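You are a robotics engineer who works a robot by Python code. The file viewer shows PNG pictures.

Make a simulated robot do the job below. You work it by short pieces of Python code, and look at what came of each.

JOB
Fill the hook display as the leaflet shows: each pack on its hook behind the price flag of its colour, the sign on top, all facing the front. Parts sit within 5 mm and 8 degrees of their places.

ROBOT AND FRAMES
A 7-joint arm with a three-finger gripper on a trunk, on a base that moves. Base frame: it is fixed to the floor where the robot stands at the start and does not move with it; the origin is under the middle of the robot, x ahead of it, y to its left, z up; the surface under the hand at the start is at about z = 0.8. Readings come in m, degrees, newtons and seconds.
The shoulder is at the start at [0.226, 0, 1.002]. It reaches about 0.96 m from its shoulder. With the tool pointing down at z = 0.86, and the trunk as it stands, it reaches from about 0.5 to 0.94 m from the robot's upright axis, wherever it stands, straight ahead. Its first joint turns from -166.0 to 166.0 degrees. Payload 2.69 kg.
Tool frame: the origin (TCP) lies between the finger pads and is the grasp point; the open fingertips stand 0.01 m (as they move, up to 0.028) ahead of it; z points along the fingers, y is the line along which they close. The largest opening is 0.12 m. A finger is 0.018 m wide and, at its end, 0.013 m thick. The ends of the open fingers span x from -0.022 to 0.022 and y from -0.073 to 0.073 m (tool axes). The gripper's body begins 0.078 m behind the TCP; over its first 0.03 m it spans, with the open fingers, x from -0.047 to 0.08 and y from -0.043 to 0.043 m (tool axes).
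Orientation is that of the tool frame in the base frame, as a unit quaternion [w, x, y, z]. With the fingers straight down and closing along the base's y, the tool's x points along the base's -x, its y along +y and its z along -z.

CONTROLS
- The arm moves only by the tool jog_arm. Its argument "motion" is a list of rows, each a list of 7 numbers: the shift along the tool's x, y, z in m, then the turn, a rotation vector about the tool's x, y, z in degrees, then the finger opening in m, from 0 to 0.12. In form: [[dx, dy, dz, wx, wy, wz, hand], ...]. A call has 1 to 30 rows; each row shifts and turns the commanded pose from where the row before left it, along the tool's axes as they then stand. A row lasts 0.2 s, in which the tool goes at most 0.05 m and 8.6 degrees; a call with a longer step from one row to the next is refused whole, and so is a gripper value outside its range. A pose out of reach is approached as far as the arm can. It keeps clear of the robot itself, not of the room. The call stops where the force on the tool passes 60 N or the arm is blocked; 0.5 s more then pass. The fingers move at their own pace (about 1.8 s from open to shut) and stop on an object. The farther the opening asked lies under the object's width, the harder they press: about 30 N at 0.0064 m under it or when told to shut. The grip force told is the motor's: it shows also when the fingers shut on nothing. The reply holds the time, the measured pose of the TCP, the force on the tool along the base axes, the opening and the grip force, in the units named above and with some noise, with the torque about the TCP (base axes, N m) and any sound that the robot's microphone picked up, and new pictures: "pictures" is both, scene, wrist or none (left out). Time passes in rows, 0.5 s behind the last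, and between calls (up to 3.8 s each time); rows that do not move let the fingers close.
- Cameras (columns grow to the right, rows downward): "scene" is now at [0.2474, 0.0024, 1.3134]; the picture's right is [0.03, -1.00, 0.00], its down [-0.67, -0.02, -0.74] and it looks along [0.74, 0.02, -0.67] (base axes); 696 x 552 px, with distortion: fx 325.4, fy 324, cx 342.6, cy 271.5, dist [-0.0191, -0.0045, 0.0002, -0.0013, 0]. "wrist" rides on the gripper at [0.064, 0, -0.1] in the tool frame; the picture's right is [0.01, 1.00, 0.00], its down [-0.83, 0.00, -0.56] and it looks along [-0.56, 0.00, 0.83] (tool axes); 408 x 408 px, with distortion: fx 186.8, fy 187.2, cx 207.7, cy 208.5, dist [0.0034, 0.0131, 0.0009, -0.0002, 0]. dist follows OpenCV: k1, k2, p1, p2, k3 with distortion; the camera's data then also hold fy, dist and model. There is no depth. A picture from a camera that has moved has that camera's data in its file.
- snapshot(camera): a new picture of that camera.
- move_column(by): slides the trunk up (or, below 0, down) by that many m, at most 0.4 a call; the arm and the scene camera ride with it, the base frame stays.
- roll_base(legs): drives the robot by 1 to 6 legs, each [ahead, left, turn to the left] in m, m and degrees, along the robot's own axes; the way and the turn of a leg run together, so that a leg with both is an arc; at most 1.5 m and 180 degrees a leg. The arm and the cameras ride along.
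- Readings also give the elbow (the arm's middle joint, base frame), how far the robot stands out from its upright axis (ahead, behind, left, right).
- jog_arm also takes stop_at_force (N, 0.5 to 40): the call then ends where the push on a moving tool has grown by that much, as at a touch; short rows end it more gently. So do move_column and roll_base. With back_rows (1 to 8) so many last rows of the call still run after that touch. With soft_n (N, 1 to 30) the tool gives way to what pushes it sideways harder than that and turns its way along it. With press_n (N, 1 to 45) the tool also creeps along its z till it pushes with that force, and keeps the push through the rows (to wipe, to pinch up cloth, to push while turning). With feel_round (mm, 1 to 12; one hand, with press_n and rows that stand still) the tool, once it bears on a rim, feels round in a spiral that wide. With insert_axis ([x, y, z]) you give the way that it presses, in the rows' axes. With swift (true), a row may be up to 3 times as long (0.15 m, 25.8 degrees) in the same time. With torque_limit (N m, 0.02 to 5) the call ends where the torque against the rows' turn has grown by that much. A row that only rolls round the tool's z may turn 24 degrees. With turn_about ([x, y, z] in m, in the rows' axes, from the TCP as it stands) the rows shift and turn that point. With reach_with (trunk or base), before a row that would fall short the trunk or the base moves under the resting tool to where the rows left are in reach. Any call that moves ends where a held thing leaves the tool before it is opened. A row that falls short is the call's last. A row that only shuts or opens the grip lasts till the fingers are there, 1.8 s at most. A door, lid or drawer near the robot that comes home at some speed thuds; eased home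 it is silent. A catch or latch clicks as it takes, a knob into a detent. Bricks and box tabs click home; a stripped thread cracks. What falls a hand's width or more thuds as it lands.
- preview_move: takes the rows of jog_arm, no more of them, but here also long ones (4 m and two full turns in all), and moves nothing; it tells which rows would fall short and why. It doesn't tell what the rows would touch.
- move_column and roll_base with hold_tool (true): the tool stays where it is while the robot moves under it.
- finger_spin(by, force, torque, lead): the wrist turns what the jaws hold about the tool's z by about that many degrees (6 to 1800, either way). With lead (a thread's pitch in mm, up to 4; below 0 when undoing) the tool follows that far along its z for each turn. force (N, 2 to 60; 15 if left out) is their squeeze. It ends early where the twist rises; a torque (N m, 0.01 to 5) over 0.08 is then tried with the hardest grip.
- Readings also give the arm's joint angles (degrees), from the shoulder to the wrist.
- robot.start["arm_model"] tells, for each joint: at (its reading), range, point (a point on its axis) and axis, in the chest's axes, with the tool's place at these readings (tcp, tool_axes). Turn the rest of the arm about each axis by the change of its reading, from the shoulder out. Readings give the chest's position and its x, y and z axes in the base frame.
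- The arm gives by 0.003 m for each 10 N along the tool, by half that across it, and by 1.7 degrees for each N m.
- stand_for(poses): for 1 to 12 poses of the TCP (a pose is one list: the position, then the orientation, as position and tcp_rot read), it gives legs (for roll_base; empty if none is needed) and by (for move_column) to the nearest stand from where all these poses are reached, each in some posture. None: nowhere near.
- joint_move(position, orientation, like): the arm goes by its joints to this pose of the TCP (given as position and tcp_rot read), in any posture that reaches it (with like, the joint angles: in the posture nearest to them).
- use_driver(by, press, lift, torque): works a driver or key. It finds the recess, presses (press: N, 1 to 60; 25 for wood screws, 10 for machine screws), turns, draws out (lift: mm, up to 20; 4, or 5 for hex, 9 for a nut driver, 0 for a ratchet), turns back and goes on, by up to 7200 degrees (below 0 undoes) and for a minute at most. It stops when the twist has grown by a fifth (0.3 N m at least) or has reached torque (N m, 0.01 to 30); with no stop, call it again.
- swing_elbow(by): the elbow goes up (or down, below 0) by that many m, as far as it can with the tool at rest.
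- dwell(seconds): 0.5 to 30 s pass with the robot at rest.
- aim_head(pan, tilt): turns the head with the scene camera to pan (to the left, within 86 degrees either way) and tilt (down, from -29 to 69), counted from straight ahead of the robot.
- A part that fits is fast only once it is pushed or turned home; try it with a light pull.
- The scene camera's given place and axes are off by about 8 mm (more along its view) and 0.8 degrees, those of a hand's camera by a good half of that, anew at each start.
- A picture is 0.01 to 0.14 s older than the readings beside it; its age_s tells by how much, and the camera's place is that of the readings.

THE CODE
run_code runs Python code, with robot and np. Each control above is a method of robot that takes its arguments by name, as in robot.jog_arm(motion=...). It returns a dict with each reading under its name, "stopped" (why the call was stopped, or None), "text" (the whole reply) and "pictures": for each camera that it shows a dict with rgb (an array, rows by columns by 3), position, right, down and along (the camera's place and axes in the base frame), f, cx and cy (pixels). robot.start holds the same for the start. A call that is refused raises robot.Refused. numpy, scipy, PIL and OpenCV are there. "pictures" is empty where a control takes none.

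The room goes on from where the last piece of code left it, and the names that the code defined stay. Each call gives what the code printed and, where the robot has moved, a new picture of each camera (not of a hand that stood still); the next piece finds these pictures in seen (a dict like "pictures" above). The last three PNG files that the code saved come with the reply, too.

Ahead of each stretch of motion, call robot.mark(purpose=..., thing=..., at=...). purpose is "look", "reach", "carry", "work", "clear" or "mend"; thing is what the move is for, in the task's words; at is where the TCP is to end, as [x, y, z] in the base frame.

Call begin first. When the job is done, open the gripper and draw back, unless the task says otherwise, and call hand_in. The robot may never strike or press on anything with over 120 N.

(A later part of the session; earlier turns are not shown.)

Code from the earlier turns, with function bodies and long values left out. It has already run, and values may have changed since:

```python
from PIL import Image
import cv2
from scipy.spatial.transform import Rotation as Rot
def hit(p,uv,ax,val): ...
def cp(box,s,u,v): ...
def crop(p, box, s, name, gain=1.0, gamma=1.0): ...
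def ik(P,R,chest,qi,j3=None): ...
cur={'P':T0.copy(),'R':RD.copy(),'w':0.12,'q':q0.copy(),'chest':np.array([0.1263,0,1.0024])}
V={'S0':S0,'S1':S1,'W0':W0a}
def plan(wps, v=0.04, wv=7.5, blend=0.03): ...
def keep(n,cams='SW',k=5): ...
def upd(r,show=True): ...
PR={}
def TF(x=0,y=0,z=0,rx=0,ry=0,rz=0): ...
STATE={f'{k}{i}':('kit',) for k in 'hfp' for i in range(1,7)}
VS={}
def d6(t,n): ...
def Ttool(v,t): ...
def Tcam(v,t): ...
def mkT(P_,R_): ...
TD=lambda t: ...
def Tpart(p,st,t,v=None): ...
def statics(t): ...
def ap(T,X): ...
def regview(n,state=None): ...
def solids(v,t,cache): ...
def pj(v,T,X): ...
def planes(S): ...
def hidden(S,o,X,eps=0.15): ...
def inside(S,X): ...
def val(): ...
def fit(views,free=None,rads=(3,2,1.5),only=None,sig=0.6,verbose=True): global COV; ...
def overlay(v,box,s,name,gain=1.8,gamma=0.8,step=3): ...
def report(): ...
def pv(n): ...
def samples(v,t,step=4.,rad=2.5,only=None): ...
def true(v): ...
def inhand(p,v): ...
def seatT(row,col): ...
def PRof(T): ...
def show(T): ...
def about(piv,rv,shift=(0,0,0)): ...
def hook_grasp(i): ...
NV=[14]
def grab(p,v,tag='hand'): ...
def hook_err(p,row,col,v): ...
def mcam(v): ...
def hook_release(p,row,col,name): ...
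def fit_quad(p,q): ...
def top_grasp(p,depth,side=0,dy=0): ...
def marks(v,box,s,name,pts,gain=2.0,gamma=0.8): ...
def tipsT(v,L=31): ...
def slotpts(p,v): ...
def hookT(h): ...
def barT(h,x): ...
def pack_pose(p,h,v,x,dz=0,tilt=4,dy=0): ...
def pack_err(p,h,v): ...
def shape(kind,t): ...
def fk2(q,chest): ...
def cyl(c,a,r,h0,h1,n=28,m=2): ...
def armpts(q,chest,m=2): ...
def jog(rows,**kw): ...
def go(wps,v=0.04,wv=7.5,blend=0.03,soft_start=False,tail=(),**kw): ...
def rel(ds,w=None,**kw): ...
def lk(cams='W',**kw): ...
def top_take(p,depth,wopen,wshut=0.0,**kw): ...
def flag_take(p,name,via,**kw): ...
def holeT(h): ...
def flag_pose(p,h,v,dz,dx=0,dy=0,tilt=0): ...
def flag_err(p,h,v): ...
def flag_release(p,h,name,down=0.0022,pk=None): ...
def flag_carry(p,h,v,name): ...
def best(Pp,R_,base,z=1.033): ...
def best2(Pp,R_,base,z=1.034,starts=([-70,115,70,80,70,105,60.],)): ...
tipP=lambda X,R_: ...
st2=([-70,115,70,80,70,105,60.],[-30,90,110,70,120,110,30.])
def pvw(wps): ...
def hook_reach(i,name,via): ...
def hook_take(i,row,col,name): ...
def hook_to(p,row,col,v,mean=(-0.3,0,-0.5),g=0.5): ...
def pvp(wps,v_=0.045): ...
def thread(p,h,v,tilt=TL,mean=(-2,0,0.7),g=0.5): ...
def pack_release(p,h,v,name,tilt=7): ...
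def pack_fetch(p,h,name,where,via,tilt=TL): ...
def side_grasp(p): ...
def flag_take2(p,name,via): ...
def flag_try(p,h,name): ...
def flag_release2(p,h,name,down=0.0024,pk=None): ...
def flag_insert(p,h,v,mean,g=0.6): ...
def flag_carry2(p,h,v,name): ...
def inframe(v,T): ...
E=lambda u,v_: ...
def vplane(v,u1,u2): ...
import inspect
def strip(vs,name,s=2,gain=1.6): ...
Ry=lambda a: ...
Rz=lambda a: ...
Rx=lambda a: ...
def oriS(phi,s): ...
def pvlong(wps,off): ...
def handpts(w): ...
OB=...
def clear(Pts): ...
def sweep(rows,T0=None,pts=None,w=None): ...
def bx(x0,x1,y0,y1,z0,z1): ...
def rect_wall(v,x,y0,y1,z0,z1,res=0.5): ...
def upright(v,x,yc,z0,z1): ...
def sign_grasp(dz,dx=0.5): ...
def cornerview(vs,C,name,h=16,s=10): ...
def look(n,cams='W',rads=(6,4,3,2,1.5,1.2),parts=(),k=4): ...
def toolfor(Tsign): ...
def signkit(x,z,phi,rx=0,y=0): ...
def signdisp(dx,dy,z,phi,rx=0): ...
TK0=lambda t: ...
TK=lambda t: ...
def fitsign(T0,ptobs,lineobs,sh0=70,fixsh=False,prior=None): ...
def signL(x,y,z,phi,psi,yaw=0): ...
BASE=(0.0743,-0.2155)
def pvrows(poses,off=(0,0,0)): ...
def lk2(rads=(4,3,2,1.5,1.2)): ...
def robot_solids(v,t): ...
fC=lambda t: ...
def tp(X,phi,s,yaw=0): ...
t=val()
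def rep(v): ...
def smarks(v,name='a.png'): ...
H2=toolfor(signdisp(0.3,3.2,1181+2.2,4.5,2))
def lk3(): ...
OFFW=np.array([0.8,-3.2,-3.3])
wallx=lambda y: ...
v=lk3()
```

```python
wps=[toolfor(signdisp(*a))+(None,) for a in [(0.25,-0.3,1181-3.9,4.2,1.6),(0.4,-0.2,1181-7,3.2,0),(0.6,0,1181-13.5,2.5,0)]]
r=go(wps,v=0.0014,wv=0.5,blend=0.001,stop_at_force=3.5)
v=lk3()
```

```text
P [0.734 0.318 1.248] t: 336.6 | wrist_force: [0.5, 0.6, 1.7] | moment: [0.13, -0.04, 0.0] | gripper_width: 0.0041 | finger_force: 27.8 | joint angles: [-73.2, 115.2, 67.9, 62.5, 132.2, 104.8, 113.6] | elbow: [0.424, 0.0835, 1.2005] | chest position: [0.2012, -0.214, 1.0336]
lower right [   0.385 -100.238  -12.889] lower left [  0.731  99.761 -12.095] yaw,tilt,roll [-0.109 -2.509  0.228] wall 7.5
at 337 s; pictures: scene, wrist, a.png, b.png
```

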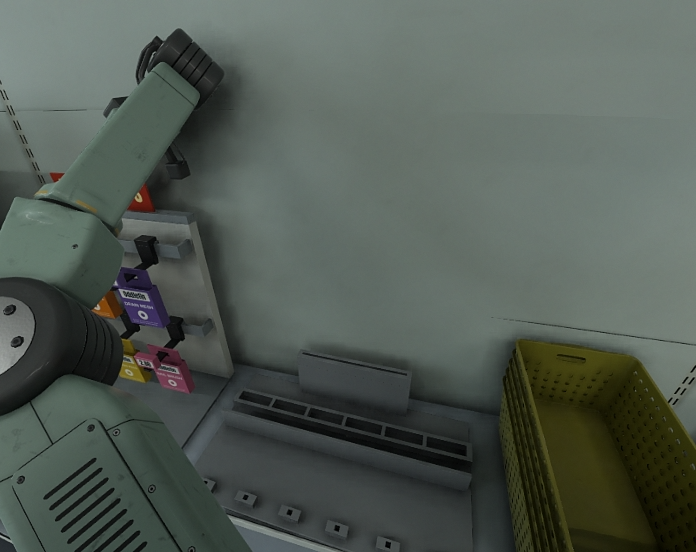

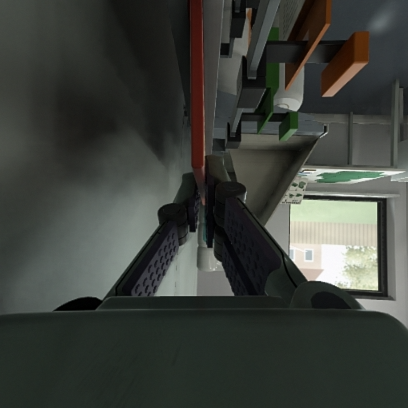

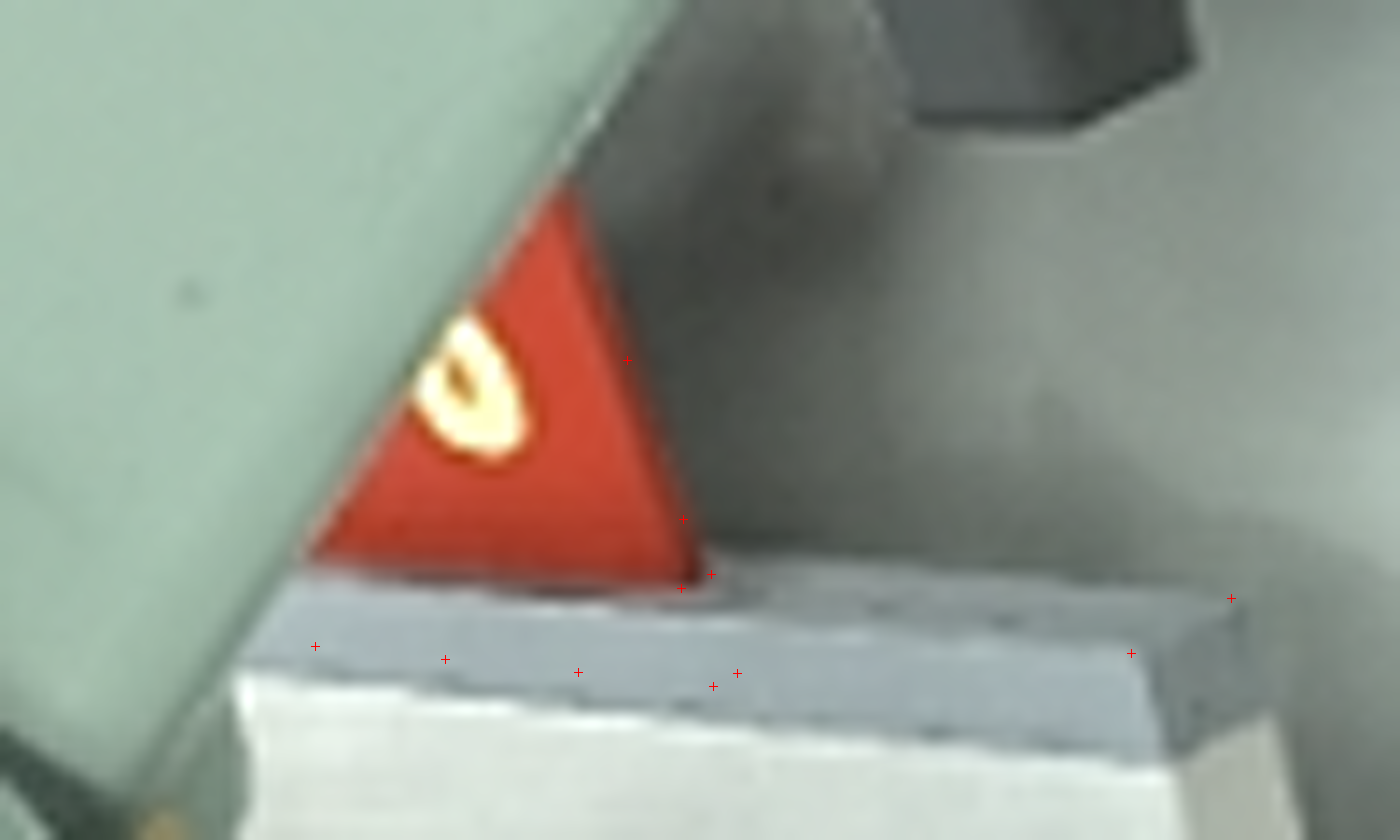

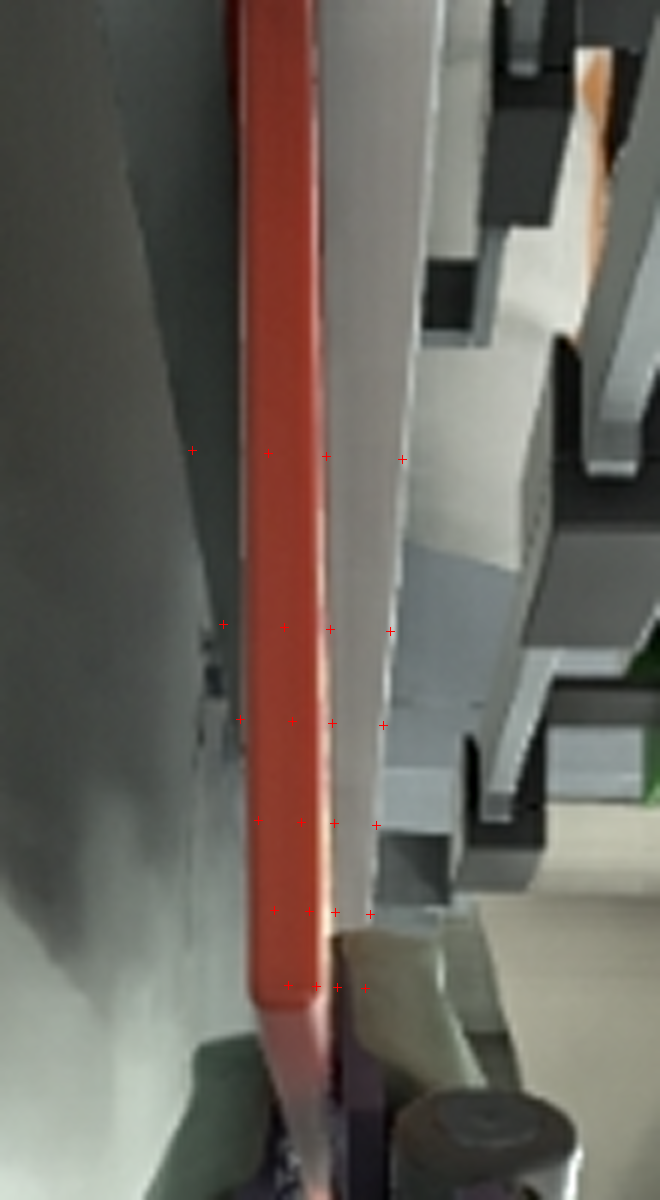

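```python
robot.mark(purpose='work',thing='sign',at=[float(x) for x in cur['P']+[0,0,-0.001]])
r=rel([[0.00003,0,-0.0007]]*4,stop_at_force=7);print(r['text'])
v=lk3()
```

```text
P [0.733 0.318 1.248] t: 337.6 | wrist_force: [1.1, 2.0, 7.1] | moment: [-0.07, -0.1, 0.0] | gripper_width: 0.0041 | finger_force: 28.6 | joint angles: [-73.3, 115.1, 67.8, 62.8, 132.2, 104.8, 113.4] | elbow: [0.4234, 0.0857, 1.1981] | chest position: [0.2009, -0.2141, 1.0336]
t: 337.6
position: [0.7338, 0.3182, 1.2484]
tcp_rot: [-0.335, 0.639, -0.619, -0.31]
wrist_force: [1.1, 2.0, 7.1]
moment: [-0.07, -0.1, 0.0]
gripper_width: 0.0041
finger_force: 28.6
joint angles: [-73.3, 115.1, 67.8, 62.8, 132.2, 104.8, 113.4]
elbow: [0.4234, 0.0857, 1.1981]
joints allow a turn about the tool's z of: [40.0, -300.0]
trunk travel left (down, up): [-0.611, 0.003]
robot x, y, heading: [0.0743, -0.2162, 0.1]
stands out: [0.706, 0.306, 0.565, 0.306]
chest position: [0.2009, -0.2141, 1.0336]
chest axes: [[1.0, 0.0023, 0.0003], [-0.0023, 1.0, 0.0001], [-0.0003, -0.0001, 1.0]]
head pan, tilt: [15.0, 30.1]
lower right [   0.376 -100.245  -12.978] lower left [  0.644  99.753 -12.02 ] yaw,tilt,roll [-0.09  -2.675  0.275] wall 7.8
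at 338 s; pictures: scene, wrist, a.png, b.png
```

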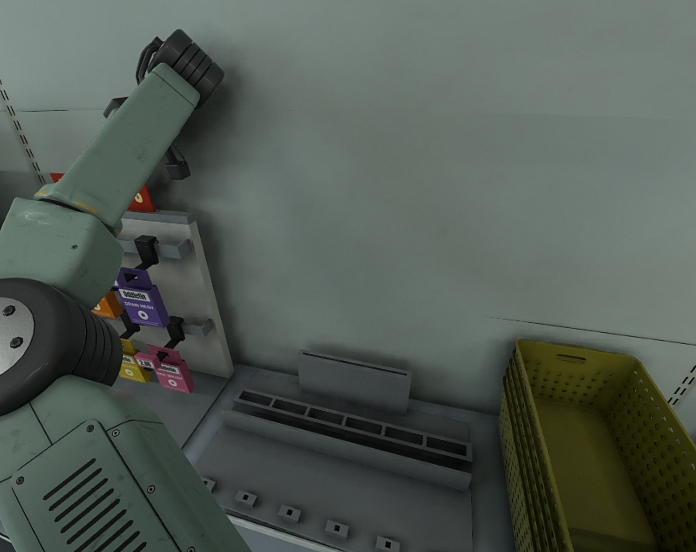

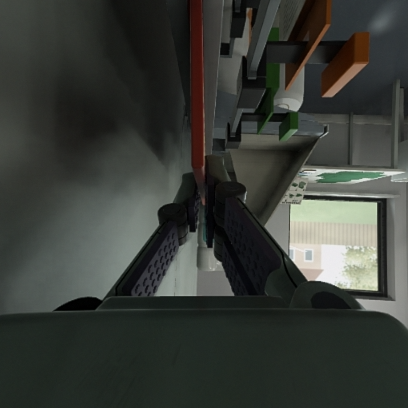

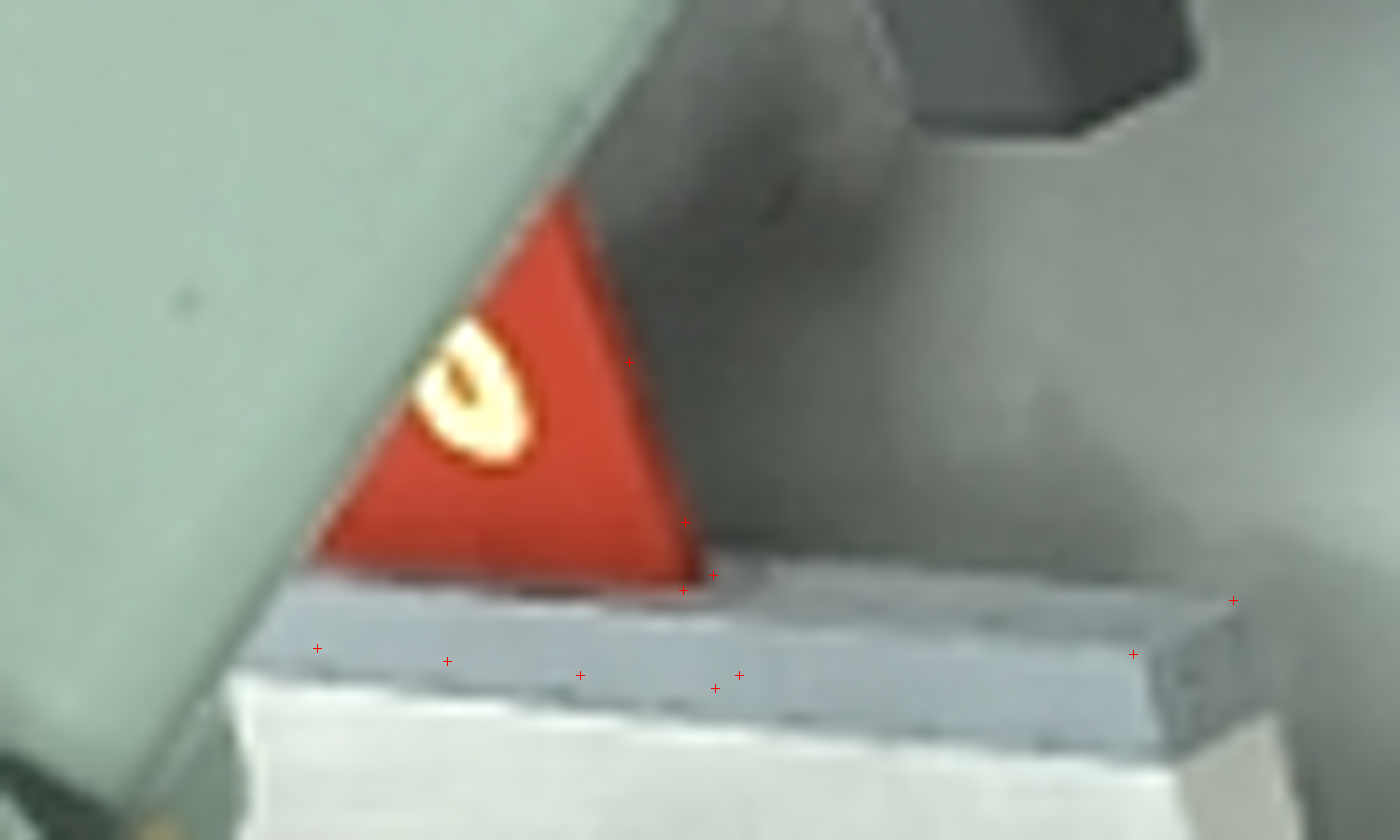

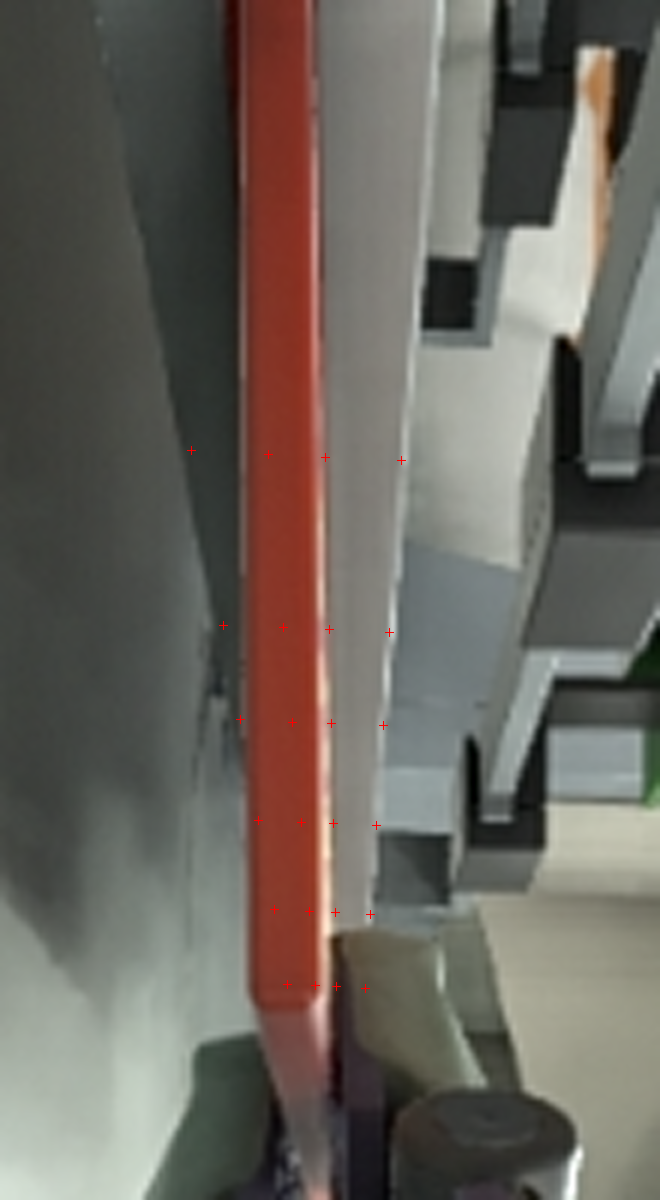

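```python
p=V['S1'];src=np.float32([[251,245],[471,242],[381,564],[183,472]])/2;dst=np.float32([[0,0],[1400,0],[1400,1150],[0,1150]])
im=cv2.warpPerspective(p['rgb'].astype(np.float32),cv2.getPerspectiveTransform(src,dst),(1400,1150),flags=cv2.INTER_CUBIC)
Image.fromarray(np.clip(im*1.35,0,255).astype(np.uint8)).save('a.png')
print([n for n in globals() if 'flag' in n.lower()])
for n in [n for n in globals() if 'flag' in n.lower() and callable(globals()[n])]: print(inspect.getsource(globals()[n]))
```

```text
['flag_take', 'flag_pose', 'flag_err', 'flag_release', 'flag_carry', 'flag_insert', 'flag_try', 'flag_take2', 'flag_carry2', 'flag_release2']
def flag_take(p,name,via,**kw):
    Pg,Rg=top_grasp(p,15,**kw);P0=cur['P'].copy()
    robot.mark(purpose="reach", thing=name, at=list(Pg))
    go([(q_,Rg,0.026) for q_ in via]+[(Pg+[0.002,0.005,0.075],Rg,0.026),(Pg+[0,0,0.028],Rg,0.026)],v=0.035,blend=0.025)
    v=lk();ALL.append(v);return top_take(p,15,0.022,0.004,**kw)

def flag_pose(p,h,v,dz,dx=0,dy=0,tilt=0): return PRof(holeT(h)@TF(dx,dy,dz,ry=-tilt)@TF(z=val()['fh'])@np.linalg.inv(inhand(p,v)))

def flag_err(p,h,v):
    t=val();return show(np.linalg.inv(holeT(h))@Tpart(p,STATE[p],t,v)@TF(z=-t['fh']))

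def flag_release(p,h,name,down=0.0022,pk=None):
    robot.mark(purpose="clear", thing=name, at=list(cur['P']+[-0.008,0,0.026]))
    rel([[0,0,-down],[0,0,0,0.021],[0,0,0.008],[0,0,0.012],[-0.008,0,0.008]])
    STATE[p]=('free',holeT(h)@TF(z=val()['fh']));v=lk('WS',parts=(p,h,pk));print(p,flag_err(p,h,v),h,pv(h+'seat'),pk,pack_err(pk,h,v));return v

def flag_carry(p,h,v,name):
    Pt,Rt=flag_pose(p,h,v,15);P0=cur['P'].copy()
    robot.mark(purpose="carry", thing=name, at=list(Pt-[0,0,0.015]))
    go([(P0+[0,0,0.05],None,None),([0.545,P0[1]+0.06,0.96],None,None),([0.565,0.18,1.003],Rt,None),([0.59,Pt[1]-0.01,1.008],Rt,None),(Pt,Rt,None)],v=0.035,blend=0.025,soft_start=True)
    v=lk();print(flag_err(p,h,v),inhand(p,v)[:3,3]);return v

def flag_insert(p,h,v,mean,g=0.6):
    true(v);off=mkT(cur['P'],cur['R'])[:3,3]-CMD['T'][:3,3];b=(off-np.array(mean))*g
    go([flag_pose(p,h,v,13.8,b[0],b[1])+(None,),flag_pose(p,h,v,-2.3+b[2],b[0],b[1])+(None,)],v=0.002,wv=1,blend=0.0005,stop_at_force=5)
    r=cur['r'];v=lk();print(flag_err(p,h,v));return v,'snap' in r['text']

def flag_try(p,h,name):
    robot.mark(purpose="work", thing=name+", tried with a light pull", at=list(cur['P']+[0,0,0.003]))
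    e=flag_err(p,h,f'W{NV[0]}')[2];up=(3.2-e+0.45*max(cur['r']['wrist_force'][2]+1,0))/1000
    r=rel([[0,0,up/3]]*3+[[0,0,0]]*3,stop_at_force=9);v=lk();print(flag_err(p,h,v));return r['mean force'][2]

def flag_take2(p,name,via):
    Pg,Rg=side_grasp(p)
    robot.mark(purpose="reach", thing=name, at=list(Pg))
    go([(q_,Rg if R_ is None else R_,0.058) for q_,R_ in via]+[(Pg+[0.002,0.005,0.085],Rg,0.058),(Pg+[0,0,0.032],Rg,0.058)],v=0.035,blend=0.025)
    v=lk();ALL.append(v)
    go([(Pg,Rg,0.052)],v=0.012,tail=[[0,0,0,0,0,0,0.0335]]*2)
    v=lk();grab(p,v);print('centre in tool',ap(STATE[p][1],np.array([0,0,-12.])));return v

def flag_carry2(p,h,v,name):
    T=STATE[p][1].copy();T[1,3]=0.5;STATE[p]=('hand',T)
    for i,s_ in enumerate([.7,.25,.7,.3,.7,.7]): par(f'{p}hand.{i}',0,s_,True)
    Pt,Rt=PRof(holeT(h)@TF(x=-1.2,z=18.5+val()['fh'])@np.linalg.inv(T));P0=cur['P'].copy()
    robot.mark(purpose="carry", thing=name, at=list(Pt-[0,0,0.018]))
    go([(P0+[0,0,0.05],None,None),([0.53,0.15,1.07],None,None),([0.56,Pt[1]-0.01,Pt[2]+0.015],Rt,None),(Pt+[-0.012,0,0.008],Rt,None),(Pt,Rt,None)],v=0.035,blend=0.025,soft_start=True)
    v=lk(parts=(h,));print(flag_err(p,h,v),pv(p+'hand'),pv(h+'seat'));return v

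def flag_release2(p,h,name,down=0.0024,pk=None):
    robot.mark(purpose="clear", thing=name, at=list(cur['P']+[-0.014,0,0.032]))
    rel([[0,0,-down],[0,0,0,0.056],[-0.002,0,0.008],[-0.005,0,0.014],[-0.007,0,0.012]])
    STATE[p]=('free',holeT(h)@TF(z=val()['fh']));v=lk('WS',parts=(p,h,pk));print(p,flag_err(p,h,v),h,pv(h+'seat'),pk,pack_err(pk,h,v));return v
at 338 s; pictures: a.png
```

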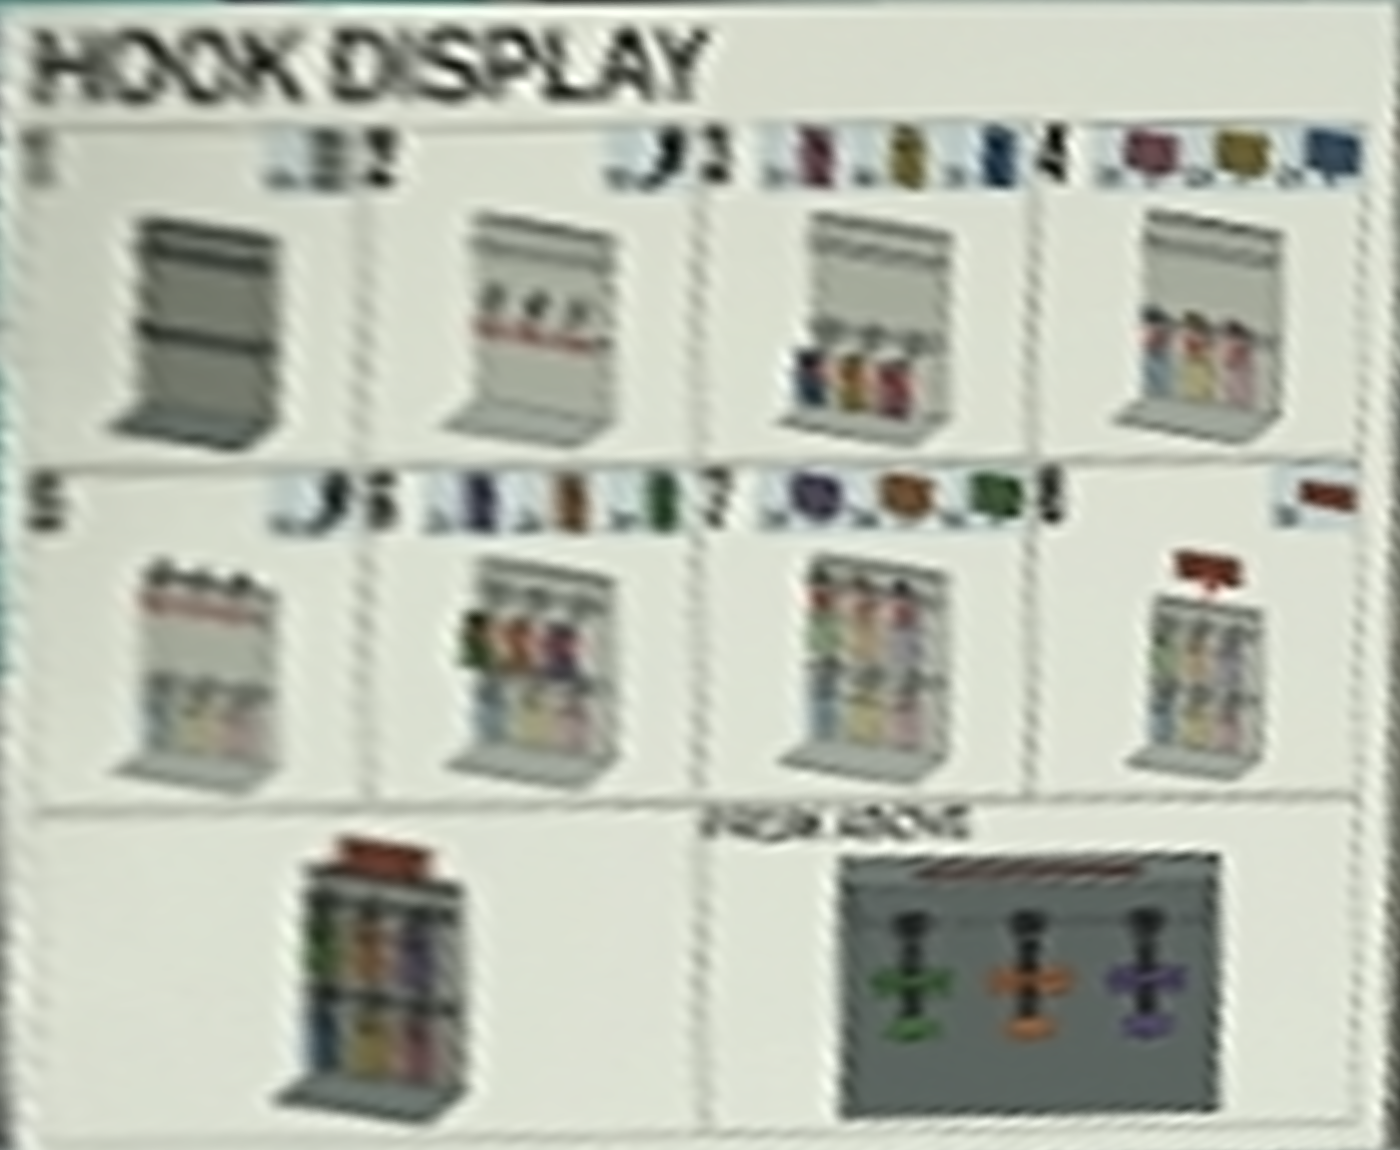

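```python
r=rel([[0.00005,0.00015,-0.0008]]*4+[[0,0,0]]*2,stop_at_force=12);print([l for l in r['text'].split('\n') if 'heard' in l])
v=lk3()
```

```text
P [0.734 0.318 1.248] t: 339.0 | wrist_force: [0.9, 4.3, 12.7] | mean force: [1.09, 3.16, 13.07] | moment: [0.11, -0.1, -0.04] | gripper_width: 0.0041 | finger_force: 27.7 | joint angles: [-73.5, 115.0, 67.9, 63.3, 132.4, 104.6, 112.9] | elbow: [0.4206, 0.0815, 1.1977] | chest position: [0.1999, -0.2152, 1.0341]
[]
lower right [  0.382 -99.696 -13.56 ] lower left [  0.313 100.292 -11.319] yaw,tilt,roll [-0.014 -2.977  0.643] wall 8.3
at 339 s; pictures: scene, wrist, a.png, b.png
```

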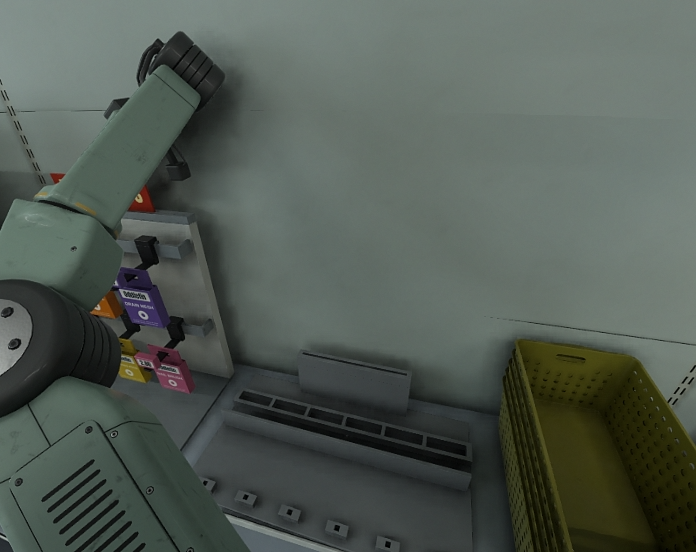

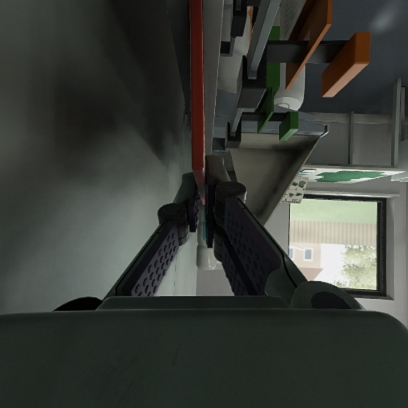

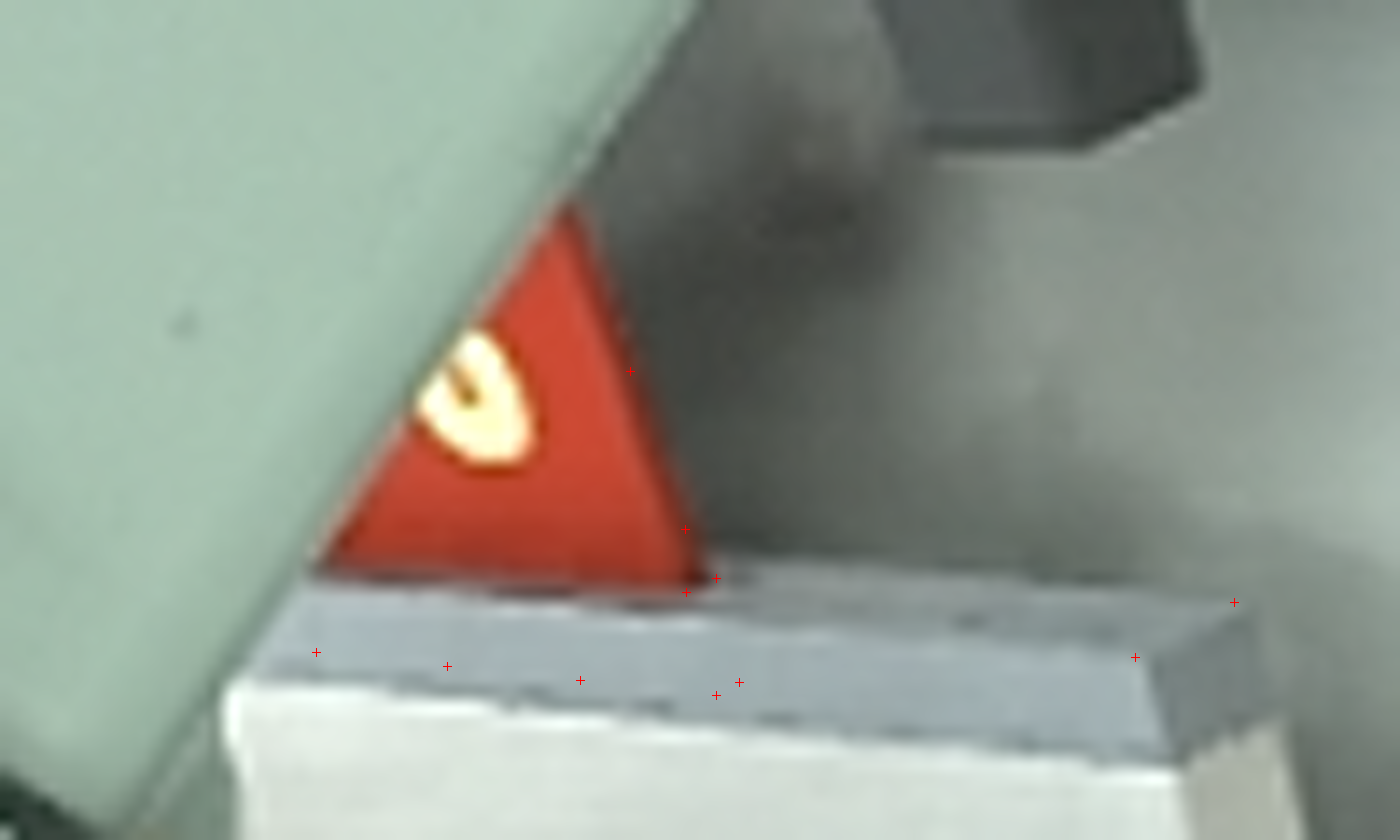

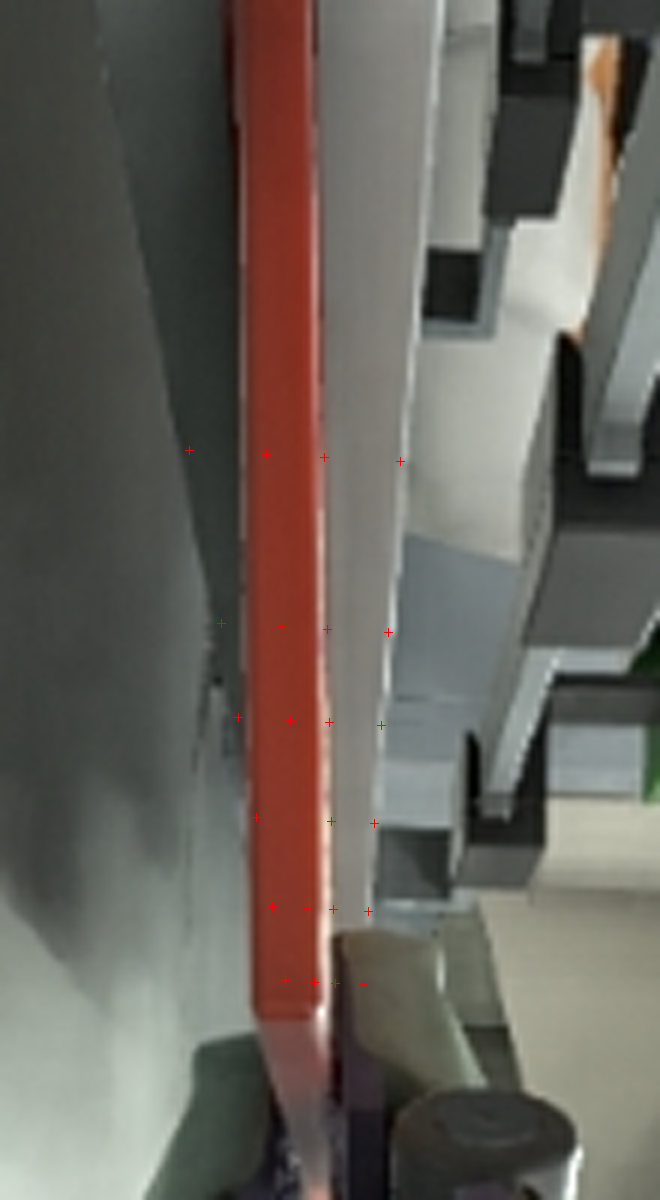

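```python
t=val();Tb=TD(t)@TF(9.5,0,1168.5);Tl=mkT(cur['P'],cur['R'])
Tn=TF(z=1.5)@Tb@TF(ry=2.1)@np.linalg.inv(Tb)@Tl
print(round(clear(ap(Tn,handpts(0.004)))['wall'],1))
q,e=ik(*PRof(Tn),cur['chest'],cur['q']);p,a=fk2(q,cur['chest']);print(e,clear(cyl(p[5],a[5],33,-36,36,m=4))['wall'])
```

```text
4.8
7.2216928440993075e-06 3.922498783447395
at 339 s; pictures: none, as the robot has not moved
```

```python
robot.mark(purpose='work',thing='sign',at=[float(x) for x in Tn[:3,3]/1000])
r=go([PRof(Tn)+(None,)],v=0.002,wv=0.6,tail=[[0,0,0,0,0,0,0.0]]*3,stop_at_force=6);print([l for l in r['text'].split('\n') if 'heard' in l])
v=lk3()
```

```text
P [0.736 0.317 1.248] t: 340.8 | wrist_force: [0.2, 2.4, 10.9] | mean force: [0.74, 2.15, 10.59] | moment: [0.08, -0.04, 0.01] | gripper_width: 0.0041 | finger_force: 27.7 | joint angles: [-72.1, 115.6, 69.3, 61.3, 132.6, 104.9, 114.8] | elbow: [0.4305, 0.0803, 1.1993] | chest position: [0.2, -0.2152, 1.0341]
[]
lower right [   1.077 -100.086  -13.246] lower left [  0.207  99.898 -10.862] yaw,tilt,roll [ 0.241 -0.7    0.683] wall 3.7
at 341 s; pictures: scene, wrist, a.png, b.png
```

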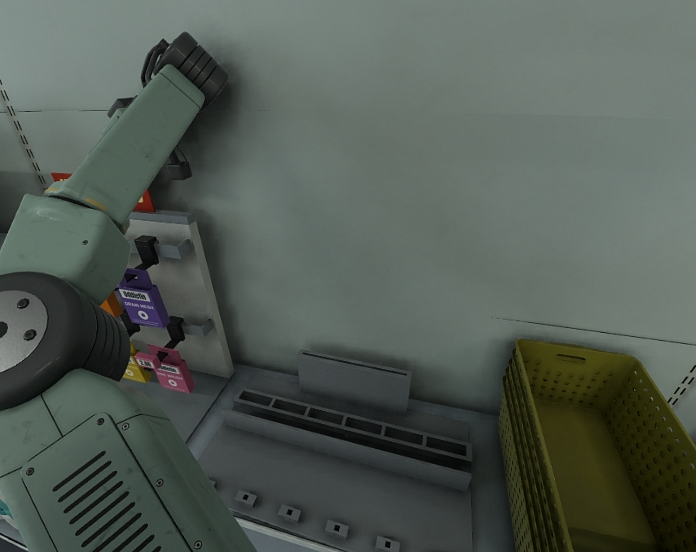

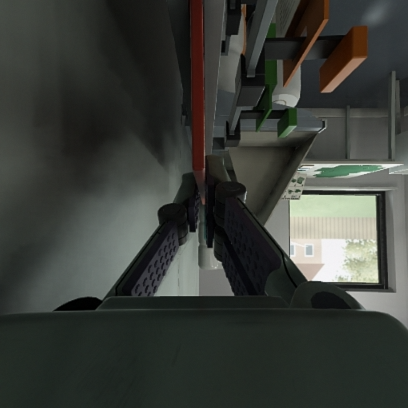

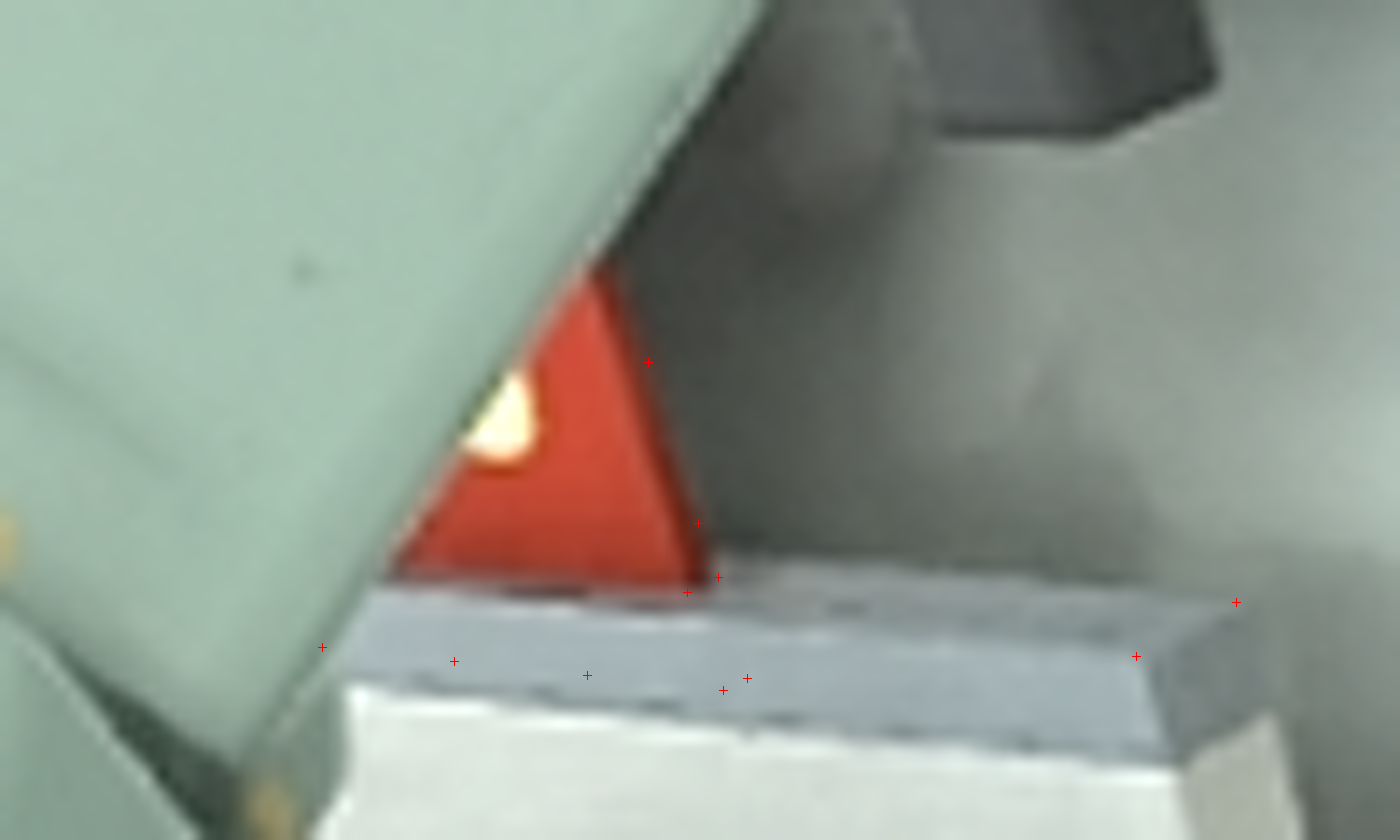

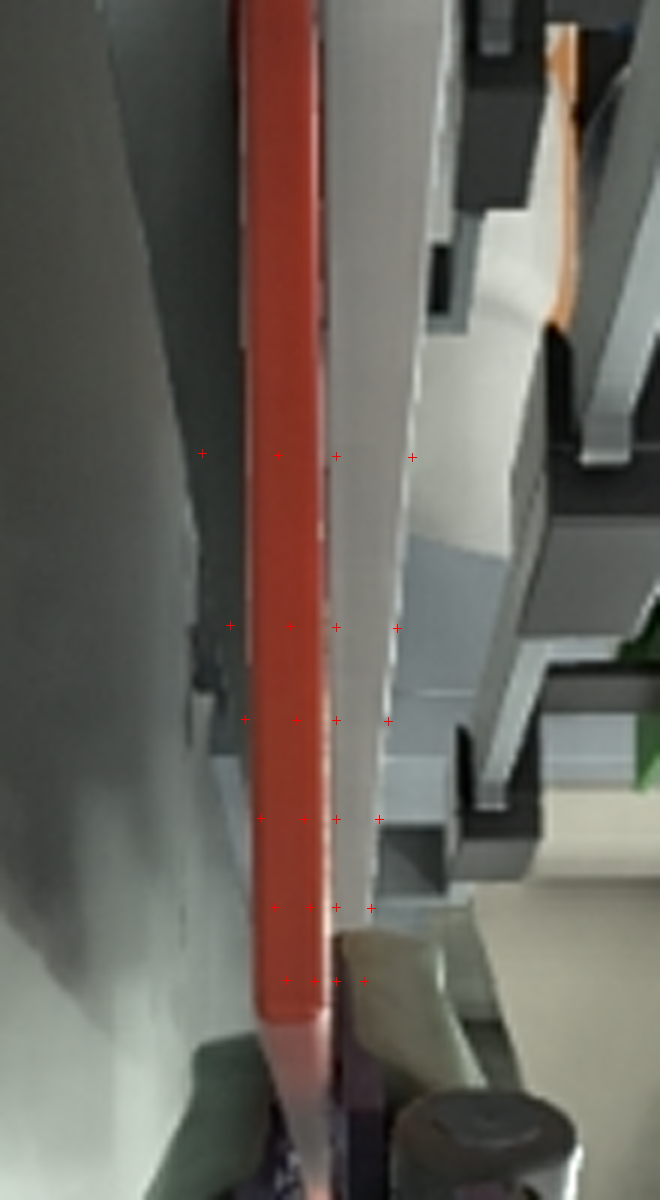

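```python
OB['sign']=((733.5,255,1168),(739.5,457,1239.5))
X0=cur['P']+cur['R']@[0,0,0.0305];print(X0)
CW=[tp(X0+[-0.0015,-0.006,0.030],4,54),tp(X0+[-0.03,-0.03,0.048],20,48),tp((0.60,0.25,1.26),45,22)]
wpo=[CW[0]+(0.024,),CW[1]+(0.03,),CW[2]+(0.11,)]
for P_,R_ in CW: print(P_,best2(P_,R_,BASE,starts=st2))
rows=plan(wpo,0.02,5,0.012);print(len(rows),sweep(rows));print([x[6] for x in rows]);print(robot.preview_move(motion=rows)['text'])
```

```text
[0.737 0.34  1.228]
[0.734 0.309 1.276] (8.5, array([-71., 115.,  63.,  59., 136., 106., 116.]))
[0.7   0.287 1.295] (9.3, array([-81., 115.,  54.,  71., 126., 106., 103.]))
[0.58  0.238 1.28 ] (20.0, array([-109.,  104.,   37.,   91.,   89.,   95.,   92.]))
14 {'board': (32.3, 0), 'rails': (62.0, 0), 'packs': (98.2, 0), 'flags': (82.9, 0), 'basket': (559.9, 13), 'holder': (363.8, 0), 'kit': (365.6, 13), 'leaf': (198.2, 0), 'sign': (8.0, 1), 'wall': (4.1, 0)}
[0.024, 0.024, 0.03, 0.03, 0.03, 0.11, 0.11, 0.11, 0.11, 0.11, 0.11, 0.11, 0.11, 0.11]
every row is in reach
at 341 s; pictures: scene, wrist
```

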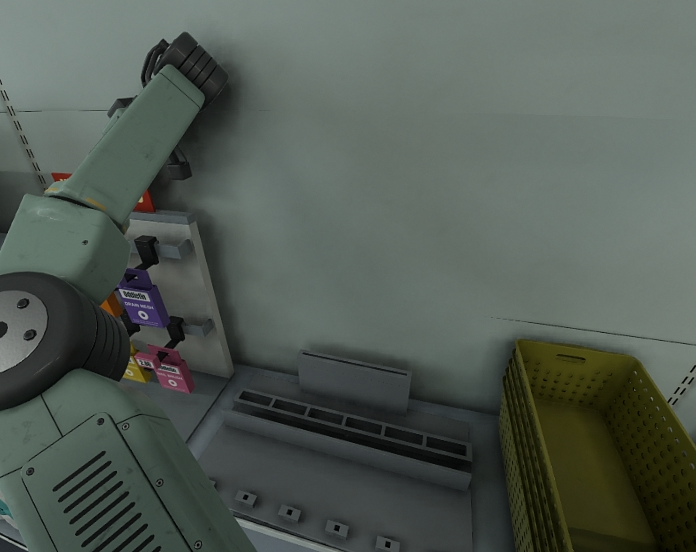

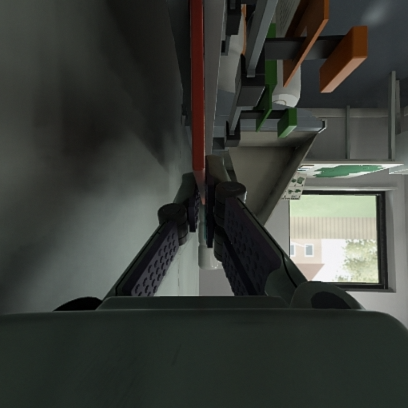

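```python
robot.mark(purpose='clear',thing='sign',at=[float(x) for x in CW[2][0]])
for x in rows[5:7]: x[6]=0.03
un=[float(x) for x in cur['R'].T@np.array([-0.0005,-0.0005,0.0046])]
first=rows[0];allrows=[un+[0,0,0,0.0],[0,0,0,0,0,0,0.024]]+[[x*f for x in first[:6]]+[0.024] for f in (.35,.65)]+rows[1:]
pv_=robot.preview_move(motion=allrows)['text'];assert 'every row' in pv_,pv_
r=jog(allrows)
STATE['s1']=('free',signdisp(0.5,0,1168.5,0,0))
NV[0]+=1;n=NV[0];keep(n,'WS',6);V[f'S{n}']['q']=cur['q'].copy();V[f'S{n}']['chest']=cur['chest'].copy();regview(n);v=f'W{n}'
o=V[v]['Tt'][:3,:3].T@np.array([0,-1.5,-2])
for i in range(6): PR[f'{v}.{i}']=[o[i],o[i],2.5] if i<3 else [0.,0.,0.3]
fit([v,f'S{n}'],free=lambda x:x.startswith((v,f'S{n}','s1free.')),rads=(6,4,3,2,1.5,1.2));true(v);rep(v);print(np.round([COV[f's1free.{i}'] for i in range(6)],2))
overlay(v,(0,0,408,310),4,'a.png',1.5);overlay('S'+v[1:],(0,100,320,460),4,'b.png',1.6);
```

```text
P [0.581 0.241 1.284] t: 345.2 | wrist_force: [-0.6, -0.1, 0.7] | moment: [0.01, -0.02, 0.01] | gripper_width: 0.1096 | finger_force: 0.1 | joint angles: [-105.1, 102.4, 33.8, 89.5, 92.9, 100.0, 92.1] | elbow: [0.2311, 0.1235, 1.1408] | chest position: [0.2003, -0.2146, 1.0345]
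rad 6 n 1616 free 18 med 0.669 -> 0.34
rad 4 n 1575 free 18 med 0.292 -> 0.26
rad 3 n 1591 free 18 med 0.241 -> 0.234
rad 2 n 1585 free 18 med 0.226 -> 0.227
rad 1.5 n 1565 free 18 med 0.219 -> 0.22
rad 1.2 n 1543 free 18 med 0.215 -> 0.215
lower right [   1.013 -100.42   -12.777] lower left [  2.402  99.574 -13.396] yaw,tilt,roll [-0.399  0.301 -0.177] wall 172.0
[1.07 0.82 0.54 0.29 1.04 0.32]
at 345 s; pictures: scene, wrist, a.png, b.png
```

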